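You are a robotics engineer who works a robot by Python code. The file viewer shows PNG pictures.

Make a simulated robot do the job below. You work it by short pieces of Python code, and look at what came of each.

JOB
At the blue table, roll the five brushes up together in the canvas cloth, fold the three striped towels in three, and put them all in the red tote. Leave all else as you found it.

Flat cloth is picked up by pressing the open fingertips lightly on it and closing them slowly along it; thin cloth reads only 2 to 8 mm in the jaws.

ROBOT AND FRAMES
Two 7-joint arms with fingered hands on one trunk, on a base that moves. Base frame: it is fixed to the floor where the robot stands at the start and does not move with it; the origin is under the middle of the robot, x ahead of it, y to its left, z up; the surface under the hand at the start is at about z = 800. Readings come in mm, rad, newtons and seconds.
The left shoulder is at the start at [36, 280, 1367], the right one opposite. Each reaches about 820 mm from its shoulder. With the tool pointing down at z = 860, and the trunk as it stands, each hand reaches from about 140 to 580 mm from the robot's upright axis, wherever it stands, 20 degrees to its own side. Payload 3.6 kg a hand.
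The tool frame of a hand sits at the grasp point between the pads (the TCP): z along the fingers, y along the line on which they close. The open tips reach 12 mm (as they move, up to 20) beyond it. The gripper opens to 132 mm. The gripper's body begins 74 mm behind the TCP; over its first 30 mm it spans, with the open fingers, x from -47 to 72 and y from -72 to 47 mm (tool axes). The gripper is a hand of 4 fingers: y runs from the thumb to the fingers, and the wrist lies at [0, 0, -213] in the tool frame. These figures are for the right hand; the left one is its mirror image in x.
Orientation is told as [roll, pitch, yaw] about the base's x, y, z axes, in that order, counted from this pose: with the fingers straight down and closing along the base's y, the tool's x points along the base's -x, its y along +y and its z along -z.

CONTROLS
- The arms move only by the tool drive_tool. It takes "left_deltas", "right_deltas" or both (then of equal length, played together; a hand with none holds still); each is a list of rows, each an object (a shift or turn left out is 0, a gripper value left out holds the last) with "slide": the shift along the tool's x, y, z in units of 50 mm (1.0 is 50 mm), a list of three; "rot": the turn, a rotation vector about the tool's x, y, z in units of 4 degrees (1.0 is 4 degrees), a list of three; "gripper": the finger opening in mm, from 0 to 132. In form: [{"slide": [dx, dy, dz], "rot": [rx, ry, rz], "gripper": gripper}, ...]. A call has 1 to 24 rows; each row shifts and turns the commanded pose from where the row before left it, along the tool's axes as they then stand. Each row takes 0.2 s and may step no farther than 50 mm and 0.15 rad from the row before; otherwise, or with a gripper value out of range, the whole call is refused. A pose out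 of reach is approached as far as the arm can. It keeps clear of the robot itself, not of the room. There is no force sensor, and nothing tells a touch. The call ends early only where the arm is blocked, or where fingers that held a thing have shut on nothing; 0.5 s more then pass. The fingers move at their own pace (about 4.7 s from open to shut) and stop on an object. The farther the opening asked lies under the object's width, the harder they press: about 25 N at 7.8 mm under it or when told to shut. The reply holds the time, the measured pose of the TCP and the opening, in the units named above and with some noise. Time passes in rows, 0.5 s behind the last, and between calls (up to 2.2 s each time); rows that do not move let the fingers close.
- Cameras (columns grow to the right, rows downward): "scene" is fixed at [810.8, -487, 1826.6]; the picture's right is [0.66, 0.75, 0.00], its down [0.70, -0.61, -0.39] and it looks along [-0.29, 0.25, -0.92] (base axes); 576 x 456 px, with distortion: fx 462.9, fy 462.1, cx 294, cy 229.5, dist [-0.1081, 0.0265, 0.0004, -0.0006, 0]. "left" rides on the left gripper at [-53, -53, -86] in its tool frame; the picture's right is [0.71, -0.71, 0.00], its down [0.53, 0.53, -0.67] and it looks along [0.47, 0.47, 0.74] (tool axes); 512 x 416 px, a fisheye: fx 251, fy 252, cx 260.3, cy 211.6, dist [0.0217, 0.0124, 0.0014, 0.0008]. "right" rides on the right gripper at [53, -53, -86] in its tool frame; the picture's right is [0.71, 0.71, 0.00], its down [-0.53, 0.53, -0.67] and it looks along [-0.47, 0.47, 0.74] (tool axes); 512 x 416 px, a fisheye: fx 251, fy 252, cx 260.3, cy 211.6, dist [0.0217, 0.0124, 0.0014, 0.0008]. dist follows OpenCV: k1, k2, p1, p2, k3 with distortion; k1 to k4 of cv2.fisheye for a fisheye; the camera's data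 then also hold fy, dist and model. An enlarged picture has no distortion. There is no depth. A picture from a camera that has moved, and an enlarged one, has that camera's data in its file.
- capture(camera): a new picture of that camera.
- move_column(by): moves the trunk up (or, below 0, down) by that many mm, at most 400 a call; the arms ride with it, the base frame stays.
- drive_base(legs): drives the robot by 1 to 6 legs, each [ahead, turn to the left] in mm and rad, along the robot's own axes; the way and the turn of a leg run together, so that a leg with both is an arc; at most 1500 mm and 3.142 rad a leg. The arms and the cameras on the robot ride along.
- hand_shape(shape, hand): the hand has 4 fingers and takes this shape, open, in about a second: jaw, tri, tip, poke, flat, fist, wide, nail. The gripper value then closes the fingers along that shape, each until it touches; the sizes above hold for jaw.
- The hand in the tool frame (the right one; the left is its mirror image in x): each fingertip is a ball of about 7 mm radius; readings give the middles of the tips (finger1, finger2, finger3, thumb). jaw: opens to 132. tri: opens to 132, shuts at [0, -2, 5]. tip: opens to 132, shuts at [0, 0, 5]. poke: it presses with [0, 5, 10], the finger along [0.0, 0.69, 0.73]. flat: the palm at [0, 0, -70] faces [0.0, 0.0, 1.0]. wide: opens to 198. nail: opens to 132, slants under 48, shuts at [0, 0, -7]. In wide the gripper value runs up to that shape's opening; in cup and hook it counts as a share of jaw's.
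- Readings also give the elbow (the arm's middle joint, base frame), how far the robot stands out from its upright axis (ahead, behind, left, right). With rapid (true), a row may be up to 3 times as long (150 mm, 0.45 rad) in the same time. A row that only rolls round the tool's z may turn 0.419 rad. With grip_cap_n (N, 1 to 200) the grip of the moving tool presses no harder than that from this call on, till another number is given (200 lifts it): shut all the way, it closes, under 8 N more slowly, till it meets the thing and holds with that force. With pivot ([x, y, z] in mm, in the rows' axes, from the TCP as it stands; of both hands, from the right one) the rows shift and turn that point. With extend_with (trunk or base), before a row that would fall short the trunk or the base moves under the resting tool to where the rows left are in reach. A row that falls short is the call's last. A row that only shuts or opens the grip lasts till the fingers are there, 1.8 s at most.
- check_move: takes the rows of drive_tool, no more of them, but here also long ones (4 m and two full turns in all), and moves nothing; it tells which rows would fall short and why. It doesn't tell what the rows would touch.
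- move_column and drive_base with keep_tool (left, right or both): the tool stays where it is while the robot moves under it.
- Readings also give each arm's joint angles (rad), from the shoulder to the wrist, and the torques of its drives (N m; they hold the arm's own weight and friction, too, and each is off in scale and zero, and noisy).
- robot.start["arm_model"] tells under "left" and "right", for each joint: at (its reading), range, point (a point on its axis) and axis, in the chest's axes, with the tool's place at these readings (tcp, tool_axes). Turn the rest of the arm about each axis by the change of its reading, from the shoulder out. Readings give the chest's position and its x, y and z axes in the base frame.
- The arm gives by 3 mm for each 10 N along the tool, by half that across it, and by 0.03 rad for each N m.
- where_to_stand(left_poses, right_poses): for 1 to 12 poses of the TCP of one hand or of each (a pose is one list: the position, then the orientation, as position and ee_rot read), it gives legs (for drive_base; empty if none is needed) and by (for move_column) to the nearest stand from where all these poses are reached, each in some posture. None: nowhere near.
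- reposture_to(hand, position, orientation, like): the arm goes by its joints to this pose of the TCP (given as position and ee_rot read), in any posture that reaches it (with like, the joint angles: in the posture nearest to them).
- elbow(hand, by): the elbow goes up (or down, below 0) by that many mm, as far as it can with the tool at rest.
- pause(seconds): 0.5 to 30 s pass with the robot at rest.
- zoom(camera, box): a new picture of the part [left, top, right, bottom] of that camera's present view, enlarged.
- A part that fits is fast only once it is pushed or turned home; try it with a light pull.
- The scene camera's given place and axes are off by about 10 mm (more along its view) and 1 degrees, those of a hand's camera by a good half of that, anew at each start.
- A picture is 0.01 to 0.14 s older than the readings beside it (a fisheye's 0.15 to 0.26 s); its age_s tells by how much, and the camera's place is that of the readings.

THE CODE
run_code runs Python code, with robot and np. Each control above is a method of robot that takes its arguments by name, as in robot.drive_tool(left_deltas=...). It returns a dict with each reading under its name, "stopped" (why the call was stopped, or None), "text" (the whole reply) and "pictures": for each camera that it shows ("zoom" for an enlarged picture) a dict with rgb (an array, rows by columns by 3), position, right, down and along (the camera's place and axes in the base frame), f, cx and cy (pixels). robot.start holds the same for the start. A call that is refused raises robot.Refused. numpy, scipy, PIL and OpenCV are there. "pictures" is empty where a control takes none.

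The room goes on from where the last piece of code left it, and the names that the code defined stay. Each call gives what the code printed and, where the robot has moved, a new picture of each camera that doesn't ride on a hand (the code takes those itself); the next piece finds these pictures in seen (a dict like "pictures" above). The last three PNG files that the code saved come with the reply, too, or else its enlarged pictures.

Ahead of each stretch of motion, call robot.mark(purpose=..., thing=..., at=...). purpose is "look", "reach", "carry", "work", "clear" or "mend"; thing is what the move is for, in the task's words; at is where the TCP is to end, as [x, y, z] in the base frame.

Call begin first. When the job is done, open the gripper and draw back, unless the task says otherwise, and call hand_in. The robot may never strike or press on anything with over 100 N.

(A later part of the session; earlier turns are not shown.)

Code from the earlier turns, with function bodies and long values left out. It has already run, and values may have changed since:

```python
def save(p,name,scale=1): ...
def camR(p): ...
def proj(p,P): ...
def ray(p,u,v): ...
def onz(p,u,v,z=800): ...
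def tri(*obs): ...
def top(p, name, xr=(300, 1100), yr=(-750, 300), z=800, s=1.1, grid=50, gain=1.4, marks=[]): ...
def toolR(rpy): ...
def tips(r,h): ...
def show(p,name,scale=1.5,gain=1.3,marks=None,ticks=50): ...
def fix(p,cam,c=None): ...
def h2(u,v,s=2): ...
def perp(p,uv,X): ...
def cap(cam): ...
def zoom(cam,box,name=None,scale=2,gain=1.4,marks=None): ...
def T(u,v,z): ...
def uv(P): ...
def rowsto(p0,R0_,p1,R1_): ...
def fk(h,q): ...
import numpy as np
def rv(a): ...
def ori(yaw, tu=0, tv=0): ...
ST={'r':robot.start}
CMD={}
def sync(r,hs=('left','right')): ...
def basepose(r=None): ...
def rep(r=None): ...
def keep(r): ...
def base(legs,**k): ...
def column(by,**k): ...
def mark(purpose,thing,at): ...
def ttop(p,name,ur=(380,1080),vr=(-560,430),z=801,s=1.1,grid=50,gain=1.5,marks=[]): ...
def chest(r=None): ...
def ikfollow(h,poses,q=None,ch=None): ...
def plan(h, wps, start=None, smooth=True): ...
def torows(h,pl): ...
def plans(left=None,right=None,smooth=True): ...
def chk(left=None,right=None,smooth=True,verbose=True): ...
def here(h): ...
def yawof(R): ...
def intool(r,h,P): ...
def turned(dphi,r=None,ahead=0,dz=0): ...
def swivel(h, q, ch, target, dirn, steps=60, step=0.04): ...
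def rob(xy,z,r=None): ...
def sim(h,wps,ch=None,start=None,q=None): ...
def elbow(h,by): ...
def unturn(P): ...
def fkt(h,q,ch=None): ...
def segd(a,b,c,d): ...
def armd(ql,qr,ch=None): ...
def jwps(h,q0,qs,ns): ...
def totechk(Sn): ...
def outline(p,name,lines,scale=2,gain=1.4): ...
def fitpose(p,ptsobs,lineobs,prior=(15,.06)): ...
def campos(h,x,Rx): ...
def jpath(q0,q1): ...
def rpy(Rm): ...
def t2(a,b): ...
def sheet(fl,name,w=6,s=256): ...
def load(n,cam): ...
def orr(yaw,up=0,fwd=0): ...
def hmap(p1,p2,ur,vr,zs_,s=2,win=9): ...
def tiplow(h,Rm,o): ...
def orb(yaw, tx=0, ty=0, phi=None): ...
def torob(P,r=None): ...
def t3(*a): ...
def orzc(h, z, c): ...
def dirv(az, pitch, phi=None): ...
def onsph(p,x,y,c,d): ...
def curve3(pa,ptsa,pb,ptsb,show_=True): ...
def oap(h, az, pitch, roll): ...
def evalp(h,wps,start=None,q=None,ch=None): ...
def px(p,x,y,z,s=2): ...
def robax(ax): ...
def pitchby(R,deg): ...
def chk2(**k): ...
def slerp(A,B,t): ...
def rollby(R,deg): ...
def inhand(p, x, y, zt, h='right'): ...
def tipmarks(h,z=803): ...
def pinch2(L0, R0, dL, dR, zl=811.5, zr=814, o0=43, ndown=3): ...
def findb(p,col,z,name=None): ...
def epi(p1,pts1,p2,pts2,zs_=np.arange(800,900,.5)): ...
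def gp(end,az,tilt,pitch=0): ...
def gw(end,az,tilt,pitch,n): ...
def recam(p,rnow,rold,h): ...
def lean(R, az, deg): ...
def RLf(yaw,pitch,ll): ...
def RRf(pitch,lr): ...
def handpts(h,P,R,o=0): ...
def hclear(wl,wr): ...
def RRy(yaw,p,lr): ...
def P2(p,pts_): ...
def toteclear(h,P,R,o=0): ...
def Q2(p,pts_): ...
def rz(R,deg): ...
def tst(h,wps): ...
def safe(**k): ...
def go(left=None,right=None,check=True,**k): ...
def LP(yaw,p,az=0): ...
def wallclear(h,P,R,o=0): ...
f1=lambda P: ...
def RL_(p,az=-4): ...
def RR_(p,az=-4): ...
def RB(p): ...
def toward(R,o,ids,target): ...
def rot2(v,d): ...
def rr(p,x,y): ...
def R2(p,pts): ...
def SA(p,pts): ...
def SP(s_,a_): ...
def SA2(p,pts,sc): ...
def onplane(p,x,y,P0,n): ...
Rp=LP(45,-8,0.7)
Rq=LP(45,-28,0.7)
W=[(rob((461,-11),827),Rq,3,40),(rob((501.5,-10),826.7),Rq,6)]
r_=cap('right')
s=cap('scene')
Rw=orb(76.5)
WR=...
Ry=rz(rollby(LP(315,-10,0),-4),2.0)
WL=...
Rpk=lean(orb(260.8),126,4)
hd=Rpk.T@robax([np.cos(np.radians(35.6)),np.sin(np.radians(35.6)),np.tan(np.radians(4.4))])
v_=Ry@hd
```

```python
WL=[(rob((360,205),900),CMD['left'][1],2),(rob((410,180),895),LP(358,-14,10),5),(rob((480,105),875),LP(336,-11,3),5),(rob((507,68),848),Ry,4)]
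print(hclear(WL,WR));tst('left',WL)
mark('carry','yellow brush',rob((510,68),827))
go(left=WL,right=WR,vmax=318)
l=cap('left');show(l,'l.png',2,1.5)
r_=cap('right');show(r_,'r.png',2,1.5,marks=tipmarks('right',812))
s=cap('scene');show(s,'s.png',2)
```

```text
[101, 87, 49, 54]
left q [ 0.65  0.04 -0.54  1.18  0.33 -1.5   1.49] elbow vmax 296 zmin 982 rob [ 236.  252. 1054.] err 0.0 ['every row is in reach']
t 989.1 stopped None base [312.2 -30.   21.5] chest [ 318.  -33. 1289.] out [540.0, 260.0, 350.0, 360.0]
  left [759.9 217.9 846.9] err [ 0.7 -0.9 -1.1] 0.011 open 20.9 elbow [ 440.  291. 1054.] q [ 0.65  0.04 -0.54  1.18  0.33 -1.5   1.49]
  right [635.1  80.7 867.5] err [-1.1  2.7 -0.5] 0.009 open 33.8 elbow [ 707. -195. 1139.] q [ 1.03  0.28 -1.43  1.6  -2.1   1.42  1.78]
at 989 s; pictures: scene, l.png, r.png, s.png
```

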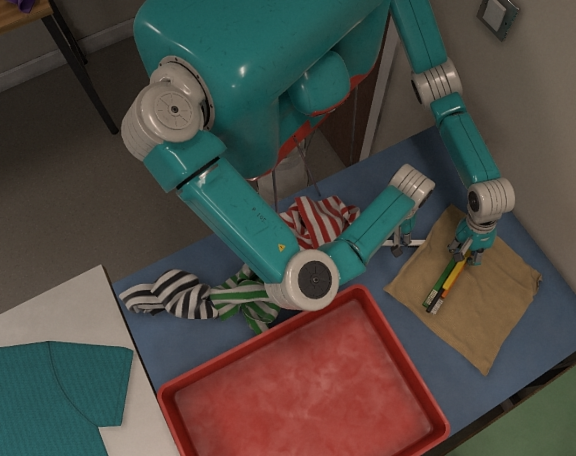

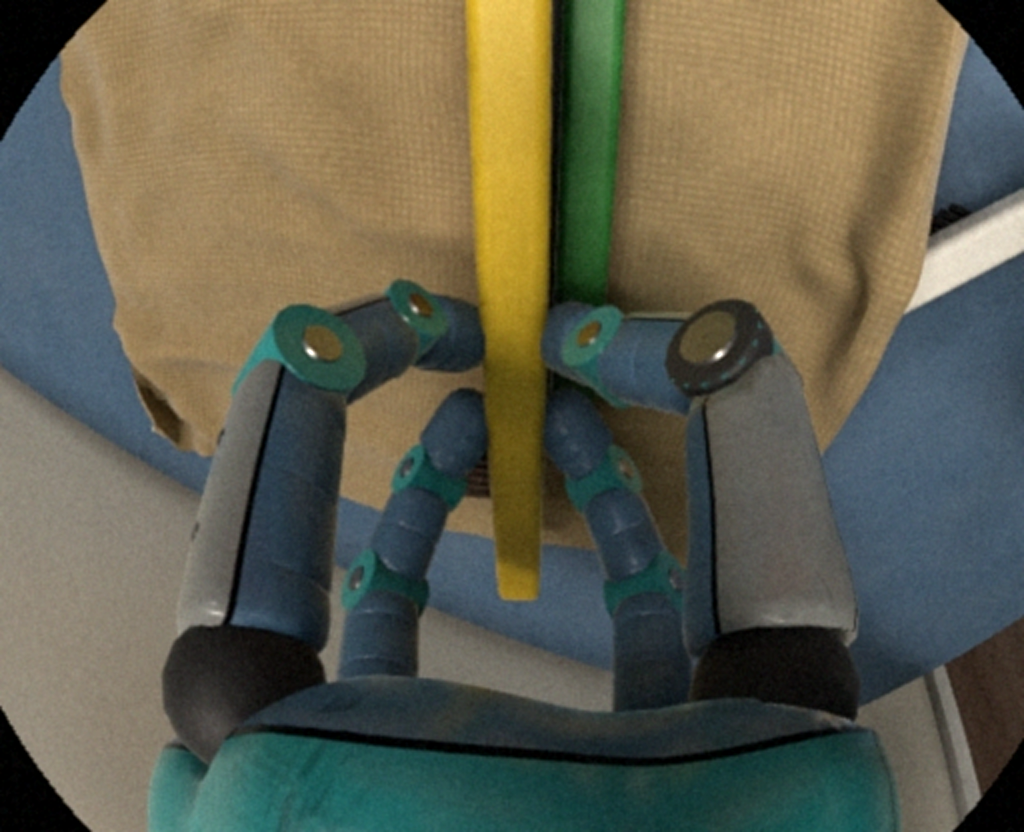

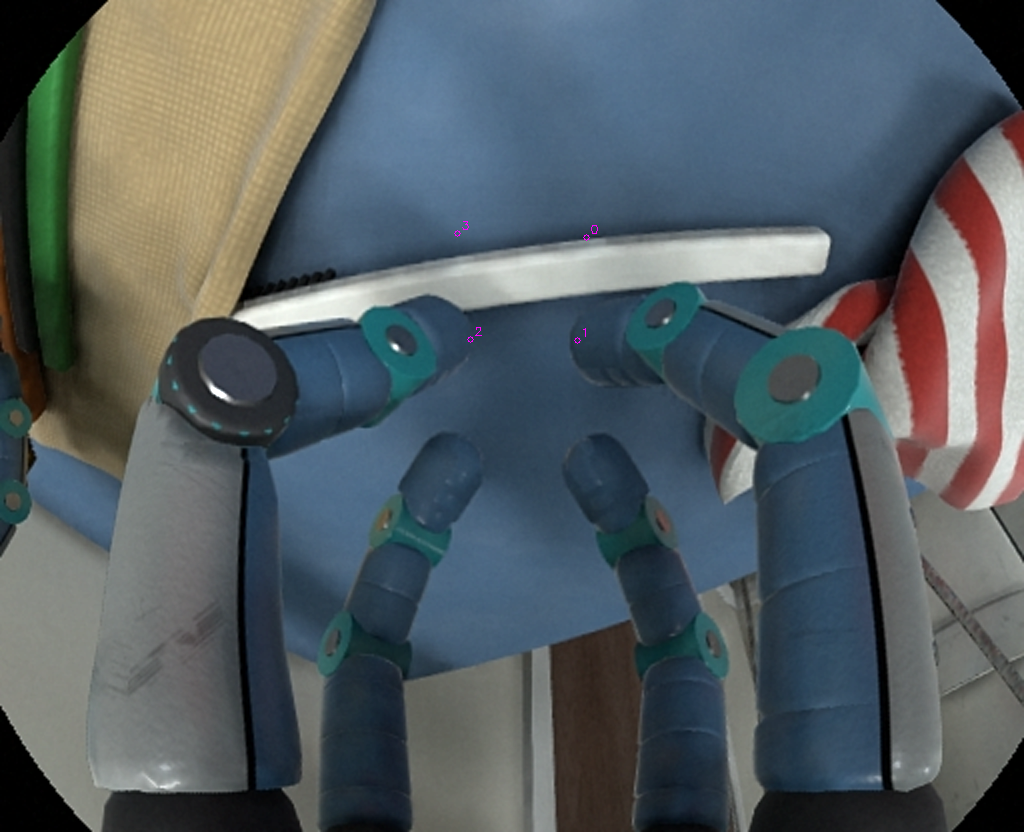

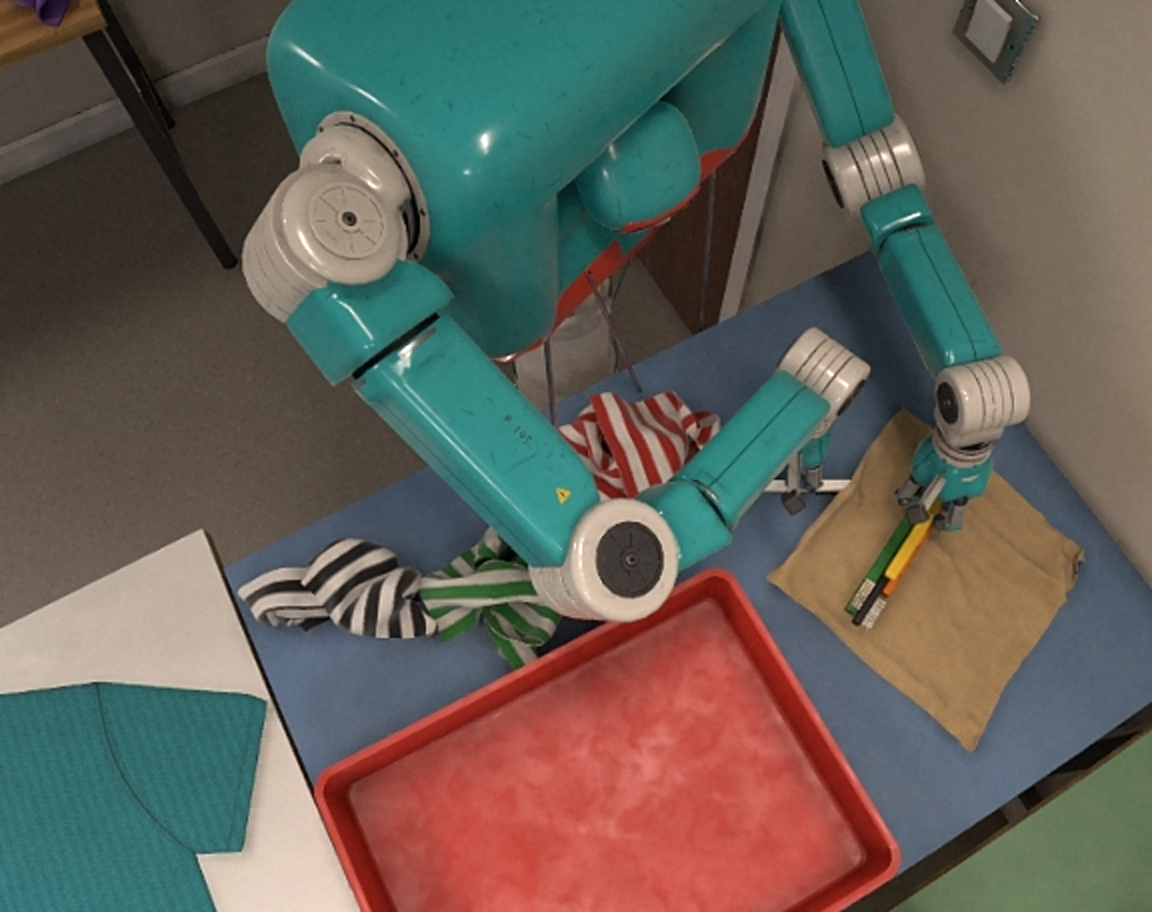

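```python
zl1=zoom('left',[200,0,330,130],'z1.png',1.5,2.0)
zl2=zoom('left',[205,190,305,310],'z2.png',1.5,2.6)
print('K/G border',R2(l,[(569,20,811.5),(562,280,811.5)]),'G near',R2(l,[(625,20,809),(609,280,809)]))
Pm=np.array(ST['r']['left_position']);Rm=CMD['left'][1];print(torob(Pm))
print('Y edges',[onplane(l,x,y,np.array([0,0,Pm[2]+1.0]),np.array([0,0,1.])) for x,y in [(467,20),(552,20),(483,330),(547,330),(499,598),(538,598)]])
a=R2(r_,[(828,252,810),(600,268,814),(300,310,821)]);print('W',a,np.degrees(np.arctan2(*(a[2]-a[0])[::-1])),torob(np.array(ST['r']['right_position'])),R2(r_,[(338,275,815)]))
```

```text
K/G border [array([504.2, -11. ]), array([501.8,  53.1])] G near [array([492. , -12.3]), array([489.6,  52.5])]
[507.347  66.906 846.9  ]
Y edges [array([516.9,  -6.2, 847.9]), array([503.3,  -6.2, 847.9]), array([513.7,  51. , 847.9]), array([501. ,  49.4, 847.9]), array([509.9, 145. , 847.9]), array([497.4, 141. , 847.9])]
W [array([272.2, -77.3]), array([327.7, -32.6]), array([394.2,  16.7])] 37.61395684873273 [340.965 -15.137 867.5  ] [array([388.5,   4.9])]
at 989 s; pictures: z1.png, z2.png
```

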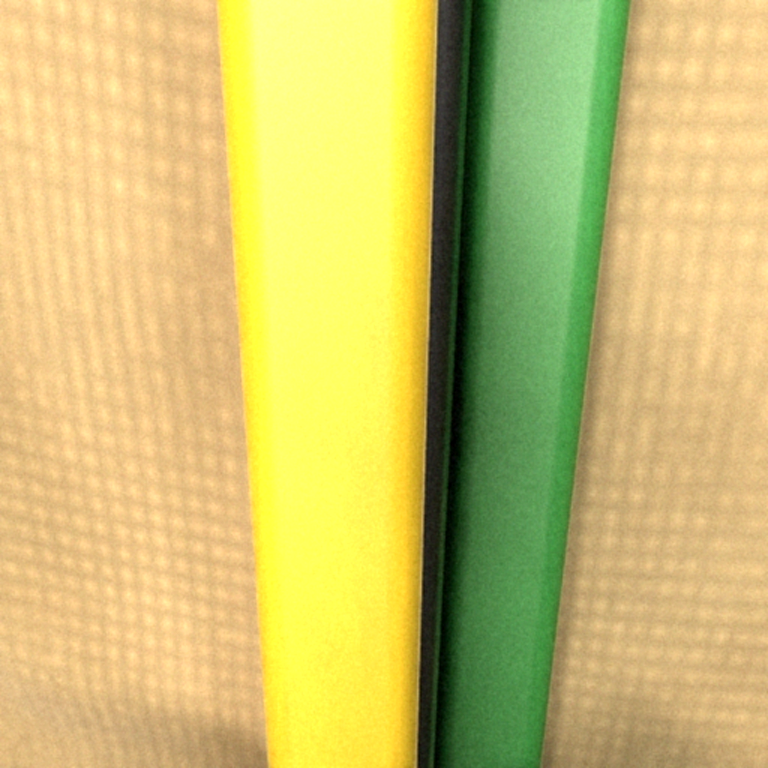

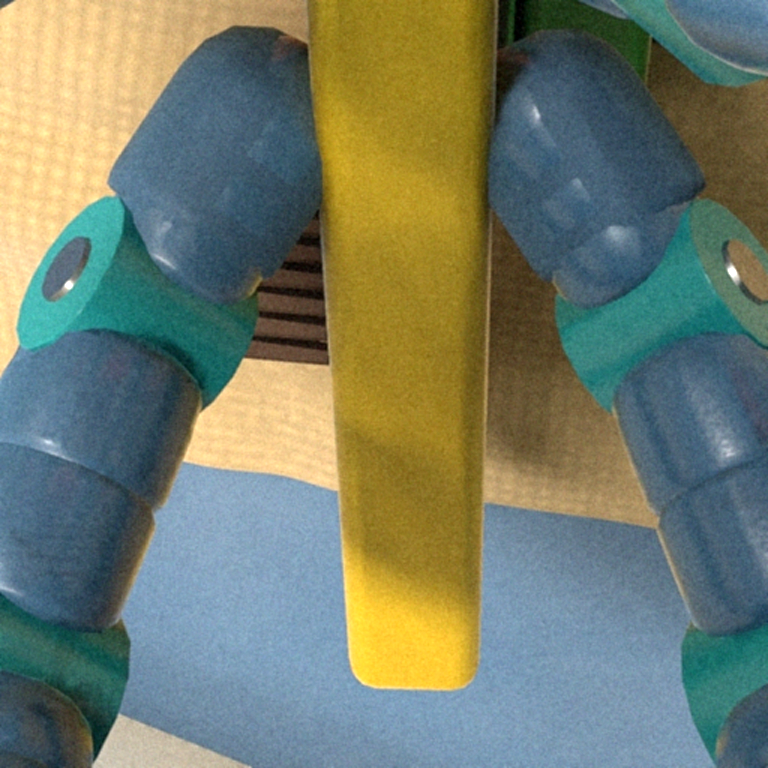

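```python
Ry=rz(rollby(LP(315,-10,0),-4),3.7);Rw=orb(82.6)
mark('carry','yellow brush',rob((505.3,72),827))
go(left=[(rob((505.3,72),835),Ry,2),(rob((505.3,72),827.3),Ry,2)],right=[(rob((342,-26.4),838),Rw,2),(rob((342,-26.4),820.5),Rw,2)])
zl1=zoom('left',[170,0,370,300],'z1.png',1.5,1.6)
```

```text
t 990.4 stopped None base [312.2 -30.   21.5] chest [ 317.  -33. 1289.] out [540.0, 260.0, 350.0, 360.0]
  left [756.2 220.8 826.5] err [ 0.  -1.  -0.8] 0.008 open 21.2 elbow [ 435.  288. 1050.] q [ 0.63  0.04 -0.54  1.14  0.31 -1.44  1.5 ]
  right [639.3  73.1 820.2] err [-0.9  2.5 -0.3] 0.013 open 33.8 elbow [ 697. -197. 1123.] q [ 0.98  0.26 -1.49  1.49 -2.14  1.31  1.62]
at 990 s; pictures: scene, z1.png
```

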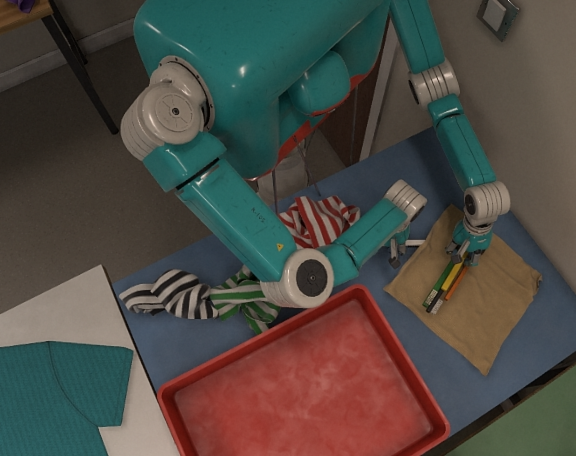

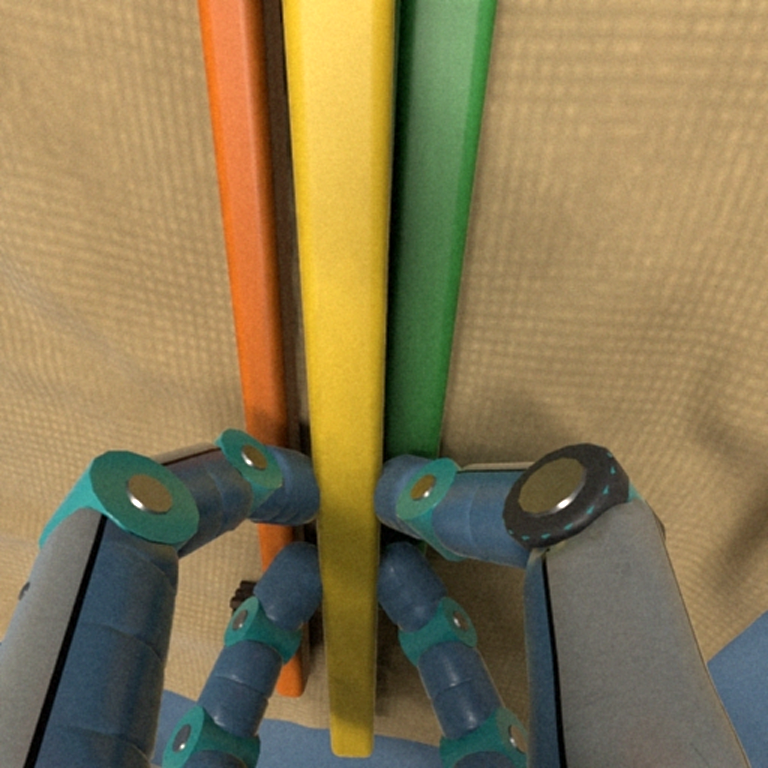

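```python
k=2/1.5
print('O far top',R2(zl1,[(200*k,10*k,815),(243*k,400*k,815)]),'O near bottom',R2(zl1,[(266*k,10*k,803),(287*k,400*k,803)]),'O head',R2(zl1,[(288*k,692*k,817)]))
print('Y',R2(zl1,[(283*k,10*k,826),(396*k,10*k,826),(312*k,400*k,826),(386*k,400*k,826),(352*k,755*k,827)]))
print('G',R2(zl1,[(402*k,10*k,810),(495*k,10*k,809),(444*k,400*k,809)]))
zs=zoom('scene',[410,225,500,325],'z2.png',2,1.5)
r_=cap('right');show(r_,'r.png',2,1.5)
```

```text
O far top [array([533.2,  -9.4]), array([531. ,  45.6])] O near bottom [array([527.3, -11.9]), array([525. ,  48.7])] O head [array([522.3, 137.2])]
Y [array([517.8,  -7.7]), array([503.7,  -8.2]), array([513.5,  39.8]), array([500. ,  38.1]), array([498.8, 149.3])]
G [array([505. , -11.3]), array([492.1, -11.9]), array([489.5,  42.3])]
at 990 s; pictures: z2.png, r.png
```

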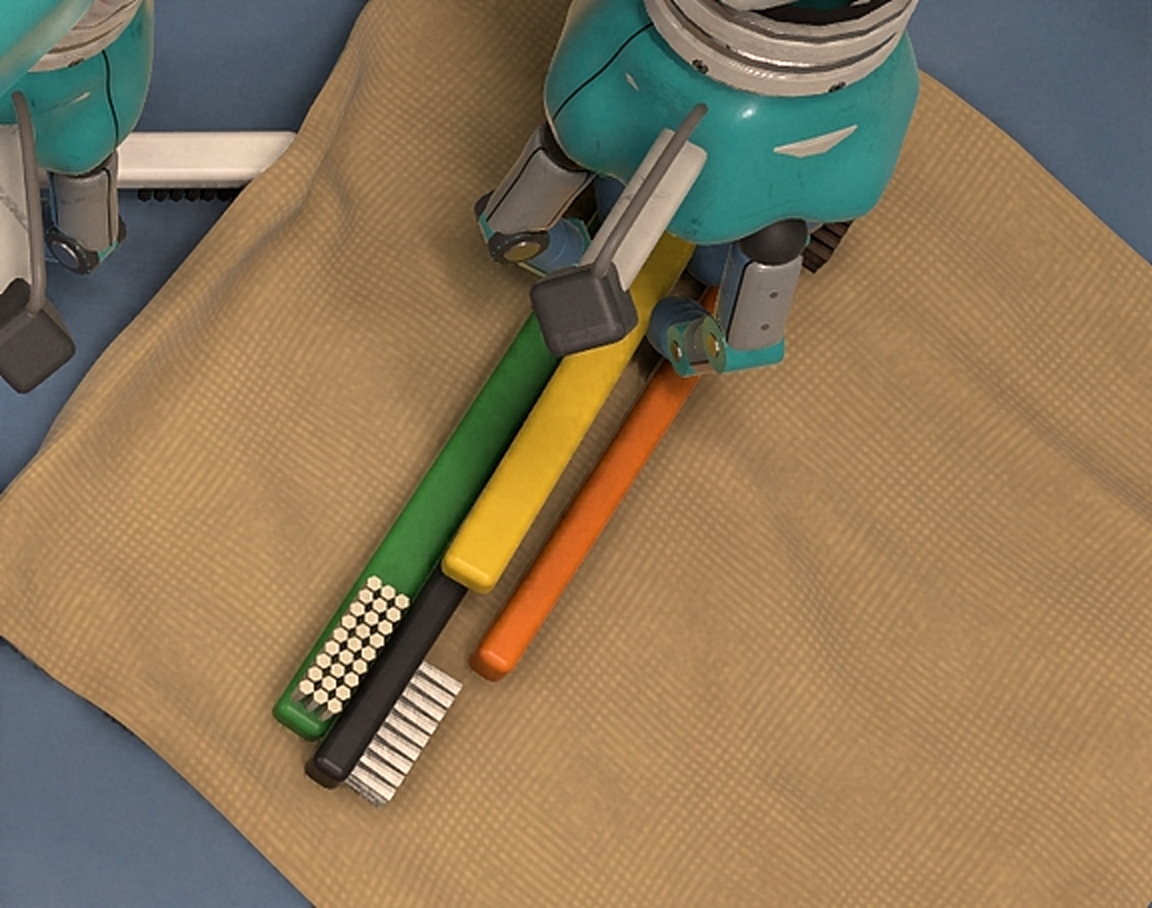

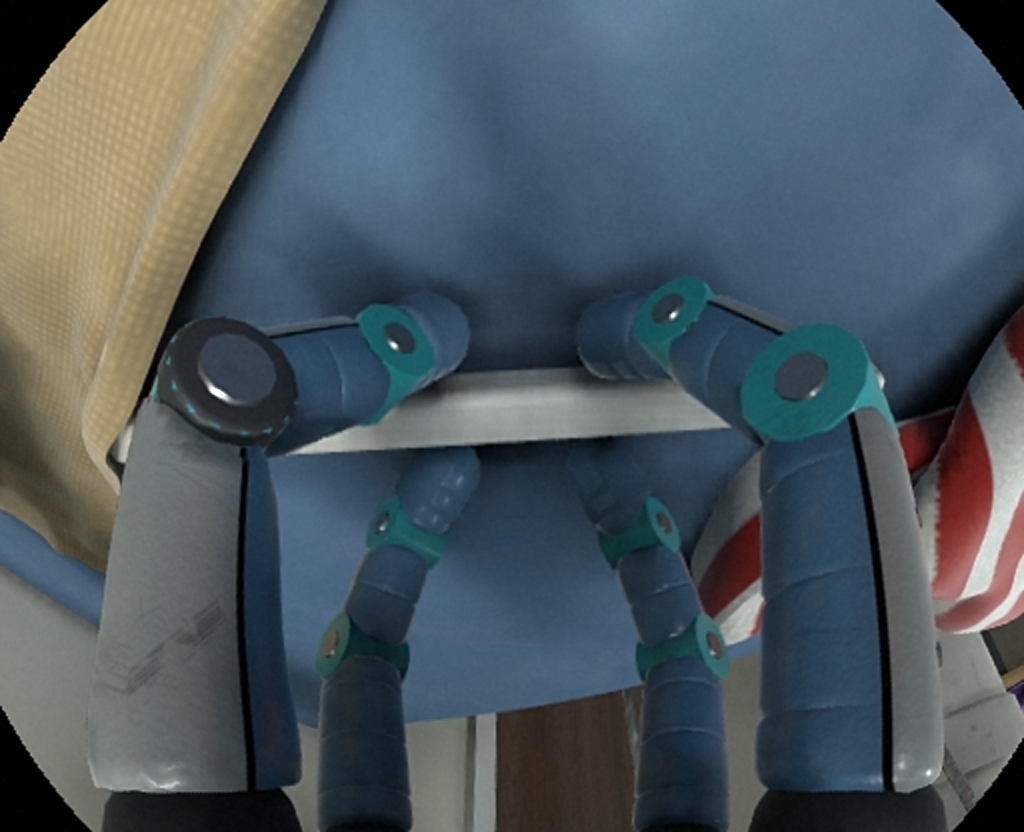

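```python
Ry=rz(rollby(LP(315,-7,0),-4),3.0)
go(left=[(rob((506,72),825.3),Ry,1)])
go(left=[(None,None,1,29)],right=[(None,None,1,0)],grip_cap_n=9,check=False)
mark('mend','orange brush (push it back to the pile)',rob((502,55),817))
Ro=LP(315,-3,2.2)
go(left=[(rob((505.5,72),842),Ry,2),(rob((514,55),845),Ro,8,78)],smooth=False)
l=cap('left');show(l,'l.png',2,1.5,marks=tipmarks('left',810))
zs=zoom('scene',[410,225,500,325],'z2.png',1.5,1.5)
```

```text
t 991.1 stopped None base [312.2 -30.   21.5] chest [ 317.  -33. 1289.] out [540.0, 260.0, 350.0, 360.0]
  left [756.6 220.8 825. ] err [-0.2 -1.3 -0.3] 0.008 open 21.4 elbow [ 445.  286. 1057.] q [ 0.67  0.03 -0.52  1.07  0.35 -1.46  1.47]
  right [639.2  73.1 820.4] err [-1.   2.5 -0.1] 0.013 open 33.8 elbow [ 697. -197. 1123.] q [ 0.98  0.26 -1.49  1.49 -2.14  1.31  1.62]
t 992.6 stopped None base [312.2 -30.   21.5] chest [ 317.  -33. 1289.] out [540.0, 260.0, 350.0, 360.0]
  left [756.4 221.2 825. ] err [-0.4 -0.9 -0.3] 0.007 open 29.0 elbow [ 445.  286. 1057.] q [ 0.67  0.03 -0.52  1.07  0.35 -1.46  1.47]
  right [639.3  72.9 820.3] err [-0.9  2.3 -0.2] 0.013 open 21.1 elbow [ 697. -197. 1123.] q [ 0.98  0.26 -1.49  1.49 -2.14  1.31  1.62]
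t 995.1 stopped None base [312.2 -30.   21.5] chest [ 318.  -33. 1289.] out [560.0, 260.0, 350.0, 360.0]
  left [770.  207.3 843.6] err [-0.5 -2.  -1.4] 0.009 open 77.2 elbow [ 479.  268. 1087.] q [ 0.8  -0.04 -0.51  0.9   0.37 -1.52  1.46]
  right [639.4  73.  820.3] err [-0.7  2.5 -0.2] 0.013 open 21.1 elbow [ 697. -197. 1123.] q [ 0.98  0.26 -1.49  1.49 -2.14  1.31  1.62]
at 995 s; pictures: scene, l.png, z2.png
```

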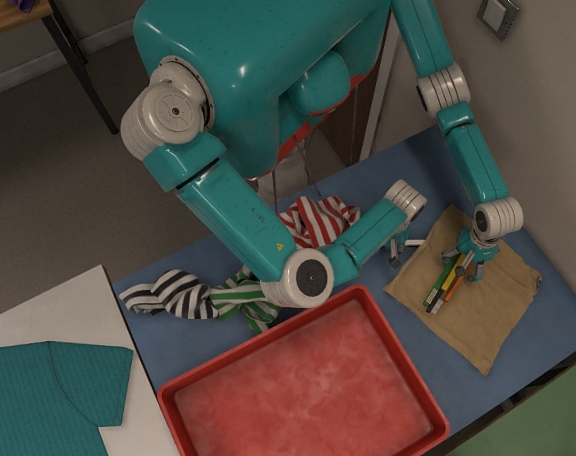

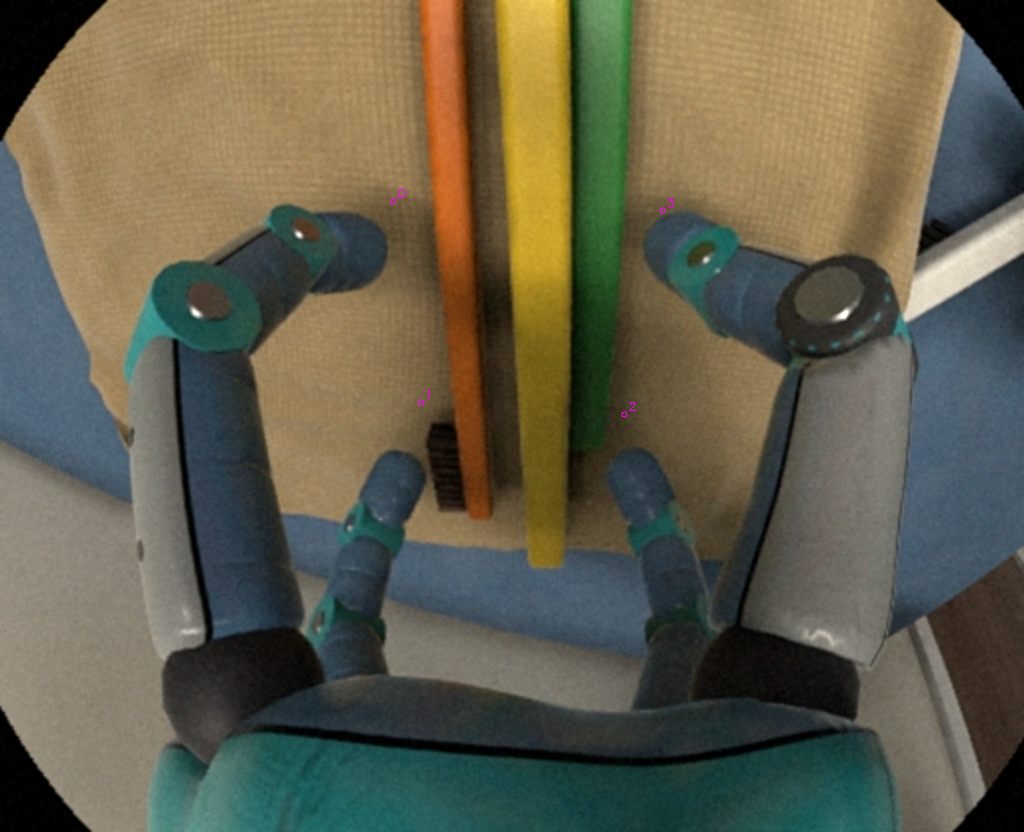

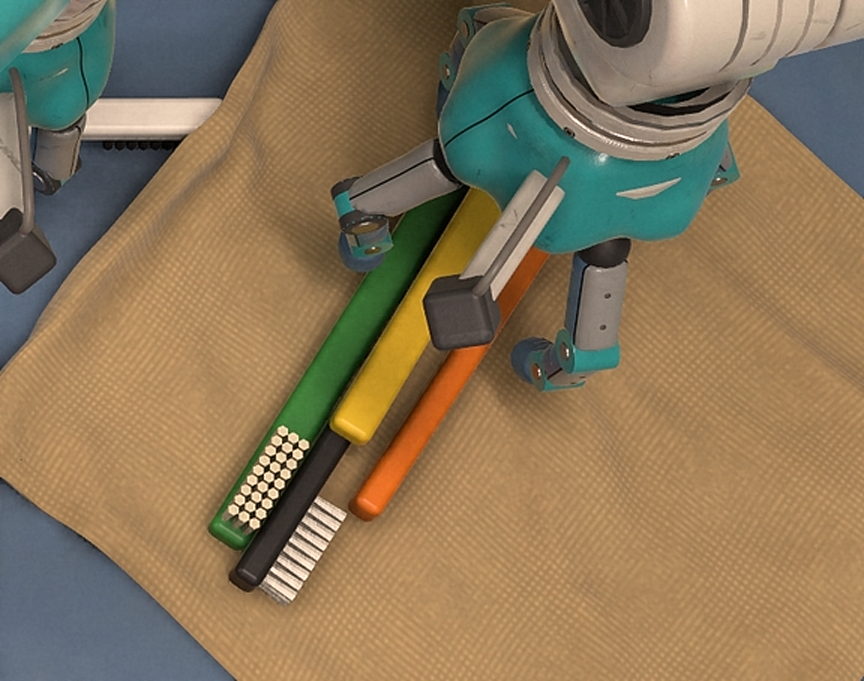

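```python
print('O far',R2(l,[(421,10,815),(440,270,815),(456,420,815)]),'O head near',R2(l,[(492,515,815)]),'bristle start',R2(l,[(435,425,815)]))
print('Y',R2(l,[(497,10,825),(570,10,825),(516,350,825),(571,350,825),(528,565,825),(564,565,825)]))
print('G',R2(l,[(633,10,809),(620,280,809),(590,449,811)]),torob(np.array(ST['r']['left_position'])),[np.round(torob(t)) for t in tips(ST['r'],'left')])
```

```text
O far [array([535.5, -23.1]), array([533.6,  38. ]), array([532.1,  87.2])] O head near [array([521.6, 132.9])] bristle start [array([538.9,  89.8])]
Y [array([519. , -21.8]), array([505.8, -22.3]), array([513.8,  54.2]), array([500.3,  53.3]), array([507.3, 149.8]), array([493.7, 148.5])]
G [array([492.1, -24.8]), array([488.1,  41. ]), array([489.4, 100.2])] [512.786  53.381 843.6  ] [array([546.,  22., 840.]), array([544.,  85., 841.]), array([480.,  85., 837.]), array([480.,  21., 837.])]
at 995 s; pictures: none, as the robot has not moved
```

```python
Ro=LP(315,-1,2.0)
W=[(rob((514,47),830),Ro,2),(rob((514,47),817.8),Ro,2),(rob((498,46.5),817.6),Ro,4)]
tst('left',W)
go(left=W,smooth=False)
l=cap('left');show(l,'l.png',2,1.5)
zs=zoom('scene',[410,225,500,325],'z2.png',1.5,1.5)
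```

```text
left q [ 0.8  -0.07 -0.52  0.8   0.36 -1.46  1.46] elbow vmax 261 zmin 1085 rob [ 259.  206. 1085.] err 0.0 ['every row is in reach']
t 997.2 stopped None base [312.2 -30.   21.5] chest [ 317.  -33. 1289.] out [550.0, 260.0, 350.0, 360.0]
  left [758.3 194.2 816.1] err [-0.4 -1.3 -1.5] 0.007 open 77.6 elbow [ 476.  256. 1083.] q [ 0.79 -0.08 -0.52  0.82  0.36 -1.47  1.45]
  right [639.3  73.1 820.3] err [-0.9  2.5 -0.2] 0.013 open 21.1 elbow [ 697. -197. 1123.] q [ 0.98  0.26 -1.49  1.49 -2.14  1.31  1.62]
at 997 s; pictures: scene, l.png, z2.png
```

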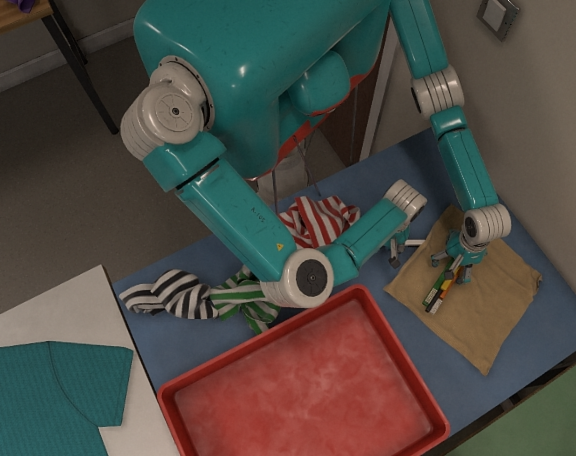

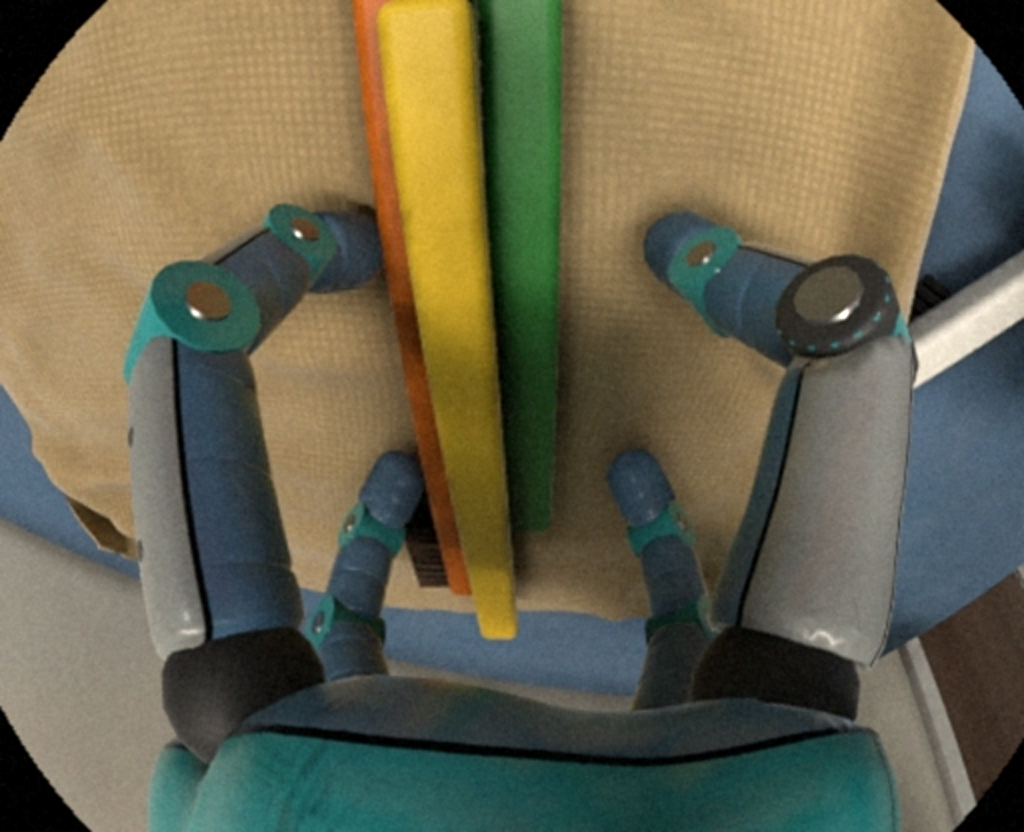

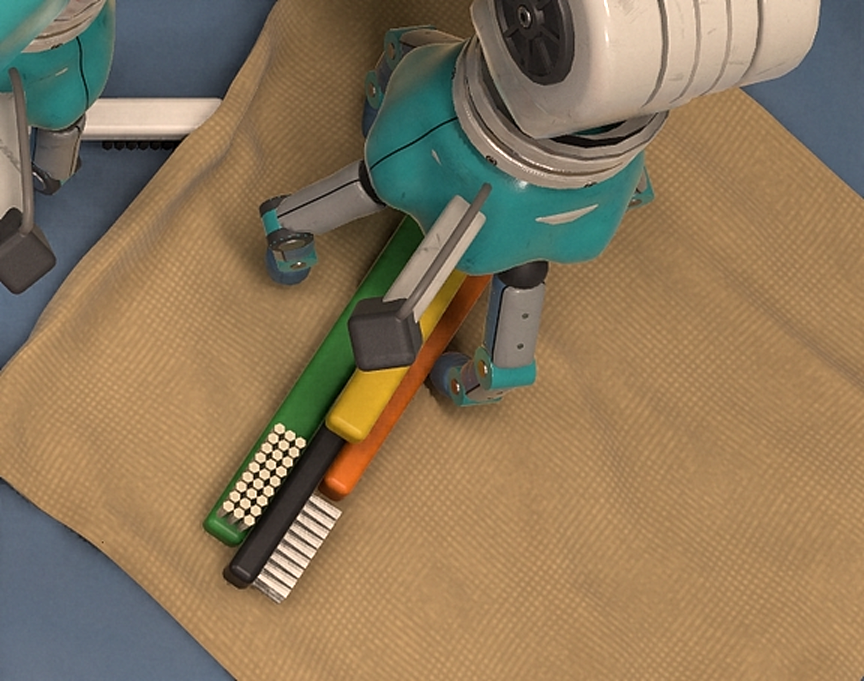

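```python
wd=np.array([np.cos(np.radians(37.6)),np.sin(np.radians(37.6))]);pw=np.array([342,-26.4])
Rt=lean(Rw,37.6,12)
Rp=rz(rollby(LP(135,-6,0),-3),18)
WL=[(rob((501,47),835),Ro,2),(rob((495,70),865),LP(325,-4,2),3),(rob((465,140),885),LP(362,-12,6),6),(rob((410,205),885),LP(398,-24,6),7,38)]
WR=[(rob(pw+1*wd,838),Rt,2),(rob(pw-30*wd,852),Rt,3),(rob((370,-5),870),LP(108,0,3),6),(rob((468,42),848),Rp,7)]
print(hclear(WL,WR),chk2(left=WL,right=WR));tst('left',WL)
Rpk=Rw;hd=Rpk.T@robax([wd[0],wd[1],np.tan(np.radians(4.4))]);print(np.round(torob(T(*rob((0,0),0))+Rp@hd*100),1))
mark('carry','white brush',rob((470,43),826))
go(left=WL,right=WR,vmax=318)
r_=cap('right');show(r_,'r.png',2,1.3)
zs=zoom('scene',[380,185,510,325],'z2.png',1.5,1.5)
```

```text
[18, 45, 40, 67] ['every row is in reach']
left q [ 0.04  0.   -0.26  1.99 -0.14 -1.63  2.58] elbow vmax 288 zmin 980 rob [ 63. 271. 980.] err 0.0 ['every row is in reach']
[-31.7  95.1   2.4]
t 1001.3 stopped None base [312.2 -30.   21.5] chest [ 317.  -33. 1289.] out [550.0, 260.0, 340.0, 360.0]
  left [619.4 310.8 883.7] err [ 0.6 -0.  -1.3] 0.008 open 38.3 elbow [272. 250. 980.] q [ 0.04  0.02 -0.27  2.   -0.12 -1.64  2.59]
  right [731.7 182.9 847.4] err [-0.7  2.6 -0.6] 0.014 open 20.5 elbow [ 663.  -86. 1174.] q [ 1.23 -0.06 -1.52  0.79 -1.9   1.16  0.08]
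at 1002 s; pictures: scene, r.png, z2.png
```

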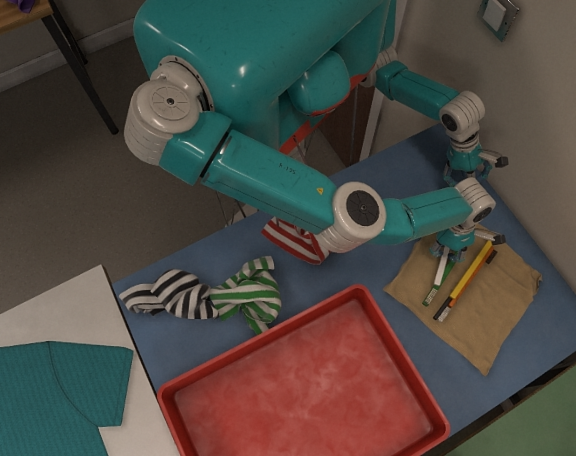

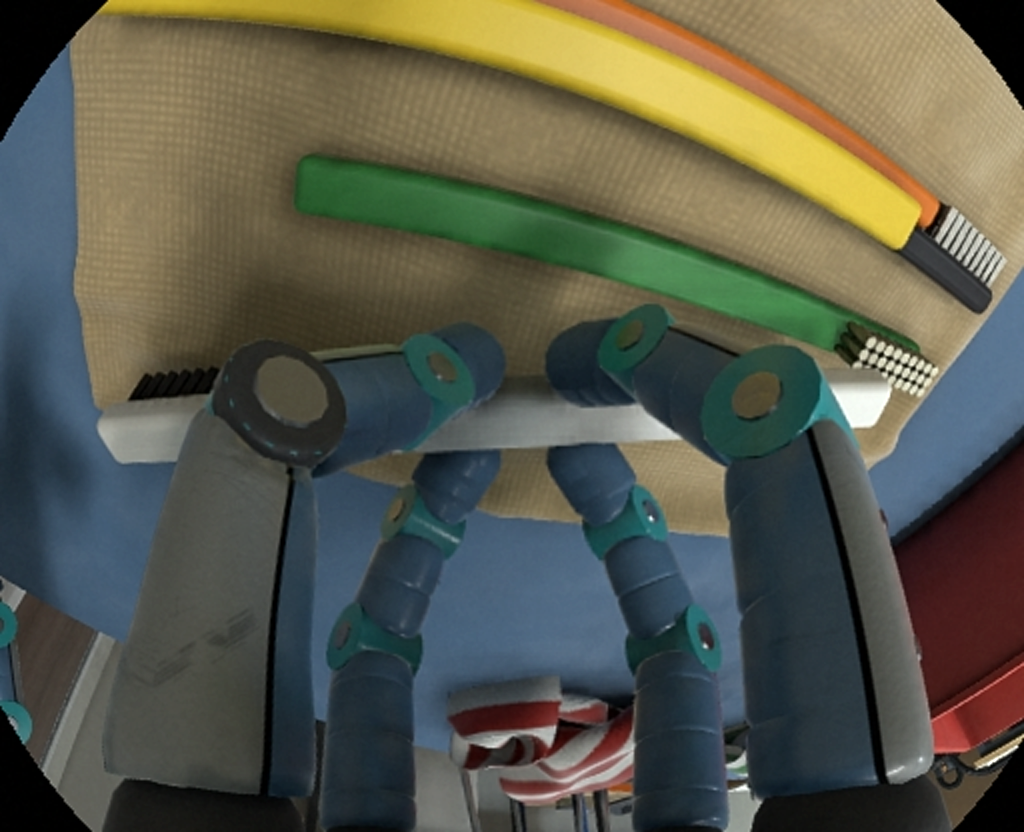

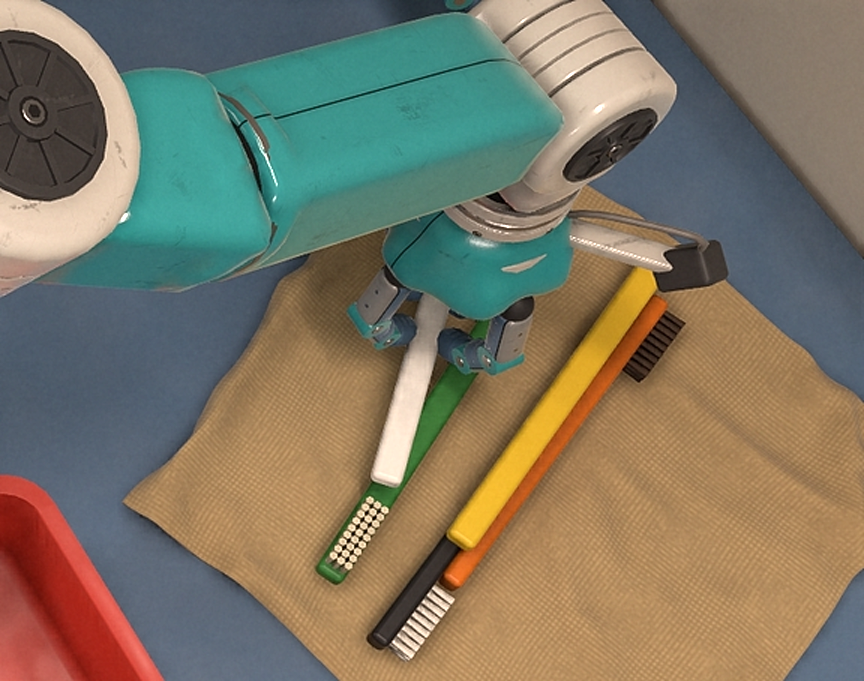

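```python
za=zoom('scene',[410,225,500,325],'z1.png',1.5,1.5)
keep(robot.pause(seconds=2))
zb=zoom('scene',[410,225,500,325],'z2.png',1.5,1.5)
r2=cap('right');show(r2,'r.png',2,1.3)
print(np.abs(za['rgb'].astype(int)-zb['rgb'].astype(int)).mean())
```

```text
7.528157631750694
at 1008 s; pictures: scene, z1.png, z2.png, r.png
```

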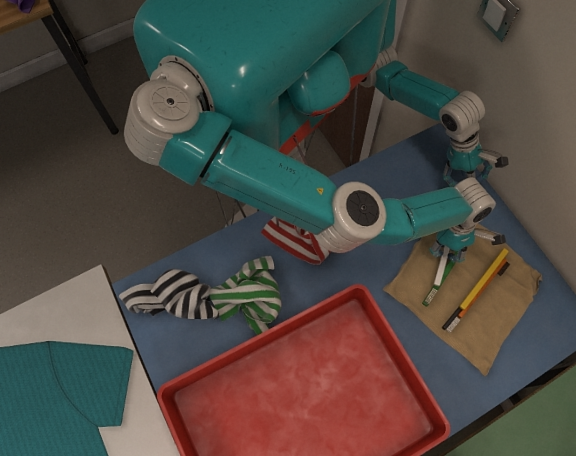

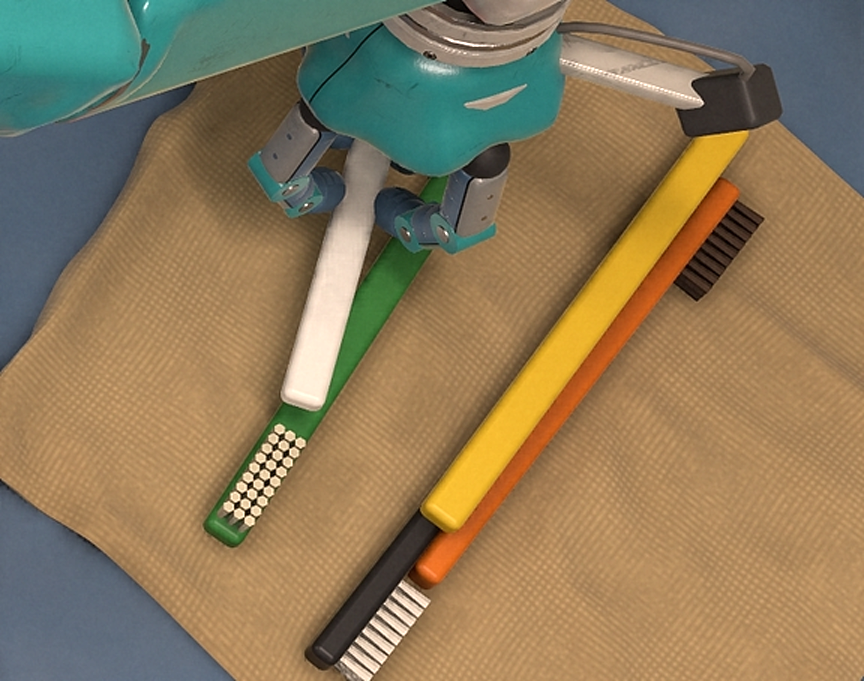

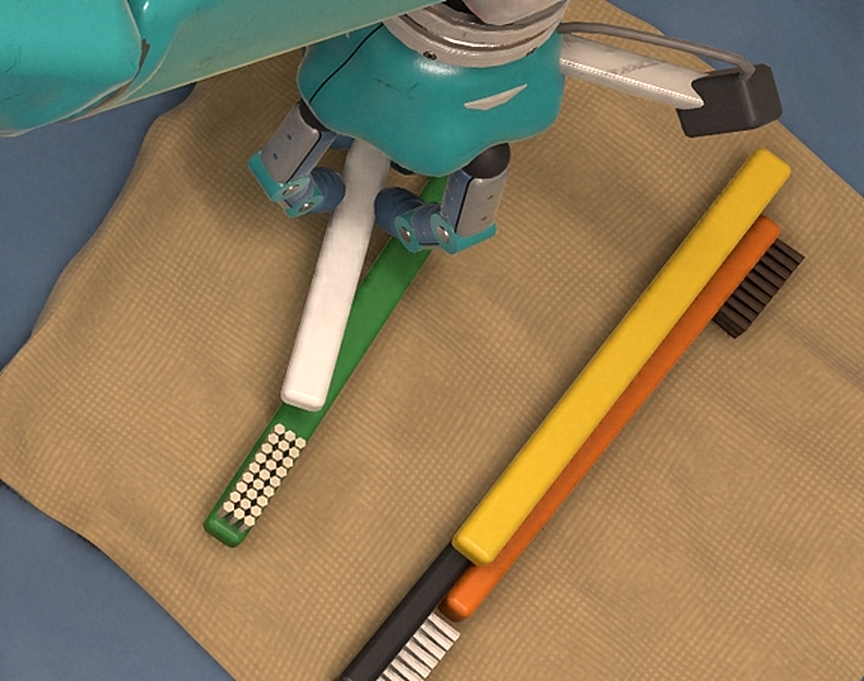

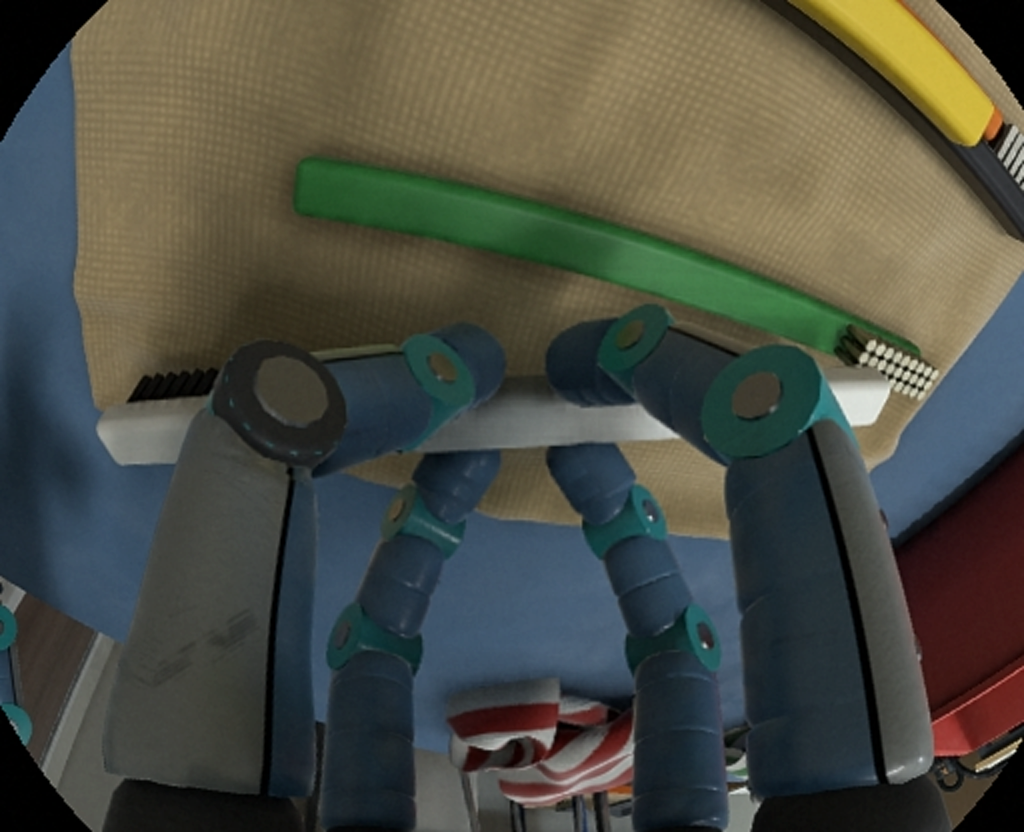

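```python
import time as _t
def yline(p,z=825):
    a=p['rgb'].astype(int);m=(a[...,0]>170)&(a[...,1]>125)&(a[...,2]<60)&(a[...,1]>0.72*a[...,0])
    if p['rgb'].shape[1]==576 and p['f']<600: m[:200]=False;m[:,:400]=False
    ys,xs=np.nonzero(m);k_=max(1,len(xs)//40)
    Q_=np.array([torob(px(p,2*x,2*y,z))[:2] for x,y in zip(xs[::k_],ys[::k_])])
    return np.polyfit(Q_[:,1],Q_[:,0],1),len(xs)
off=513.5-torob(px(za,352*4/3,428*4/3,825))[0]
try:
    cb,_=yline(zb);xb=np.polyval(cb,118)+off
    s=cap('scene');c_,n_=yline(s);x0=np.polyval(c_,118)+off;ang=-np.degrees(np.arctan(c_[0]))
    assert 0<=x0-xb<45 and abs(ang)<20
except Exception as e:
    print('fallback',e);x0=605;ang=-5;xb=583
v=9.0 if x0-xb>8 else 0.
xt=x0+v*2.0+3
for pp in range(18,40):
    Rc=lean(orb(405+ang-1),166,pp);P_=T(*rob((xt,118),826));w_=torob(P_-213*Rc[:,2])
    if np.linalg.norm(w_-np.array([19,283,1251]))<=590: break
zt=810.8+25*np.sin(np.radians(pp))+5*np.cos(np.radians(pp))+2.0
mark('mend','yellow brush (take it off the creeping stack)',rob((xt,118),zt))
Rr=CMD['right'][1]
go(left=[(rob((530,185),880),slerp(CMD['left'][1],Rc,.6),3,57),(rob((xt-3,122),852),Rc,3),(rob((xt,118),zt),Rc,1)],right=[(rob((448,28),850),Rr,3),(rob((440,22),850),Rr,3),(None,None,1)],check=False)
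go(left=[(None,None,1,0)],grip_cap_n=9,check=False)
go(left=[(rob((xt-8,122),zt+22),Rc,2),(rob((xt-45,135),870),Rc,2)],check=False)
print(xb,x0,ang,xt,pp,zt)
l=cap('left');show(l,'l.png',2,1.3)
za=zoom('scene',[400,200,560,370],'z1.png',1.5,1.5)
```

```text
fallback 
t 1012.1 stopped None base [312.2 -30.1  21.5] chest [ 317.  -33. 1290.] out [680.0, 260.0, 350.0, 350.0]
  left [852.4 307.  826.4] err [ 0.7 -1.8 -1.1] 0.006 open 57.6 elbow [ 487.  274. 1097.] q [ 0.83 -0.06 -0.07  0.63  0.07 -0.99  2.56]
  right [712.6 153.9 849.4] err [-1.1  2.5 -0.6] 0.014 open 20.2 elbow [ 689. -119. 1175.] q [ 1.22  0.07 -1.56  1.08 -1.96  1.18  0.25]
t 1015.8 stopped None base [312.2 -30.   21.5] chest [ 318.  -33. 1290.] out [680.0, 260.0, 350.0, 350.0]
  left [852.3 306.6 826.4] err [ 0.7 -2.2 -1.1] 0.008 open 0.0 elbow [ 487.  273. 1097.] q [ 0.83 -0.06 -0.07  0.63  0.07 -0.99  2.56]
  right [712.9 153.9 849.7] err [-0.8  2.4 -0.3] 0.012 open 20.3 elbow [ 689. -119. 1175.] q [ 1.22  0.07 -1.56  1.08 -1.96  1.18  0.25]
t 1017.1 stopped None base [312.2 -30.   21.5] chest [ 317.  -33. 1290.] out [630.0, 260.0, 350.0, 350.0]
  left [803.9 306.7 868.7] err [ 0.3 -1.5 -1.3] 0.008 open 0.0 elbow [ 429.  270. 1043.] q [ 0.58 -0.05 -0.1   1.2   0.04 -1.33  2.54]
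  right [712.9 153.9 849.7] err [-0.8  2.4 -0.3] 0.014 open 20.3 elbow [ 689. -119. 1175.] q [ 1.22  0.07 -1.56  1.08 -1.96  1.18  0.25]
583 605 -5 626.0 24 827.5361433651079
at 1017 s; pictures: scene, l.png, z1.png
```

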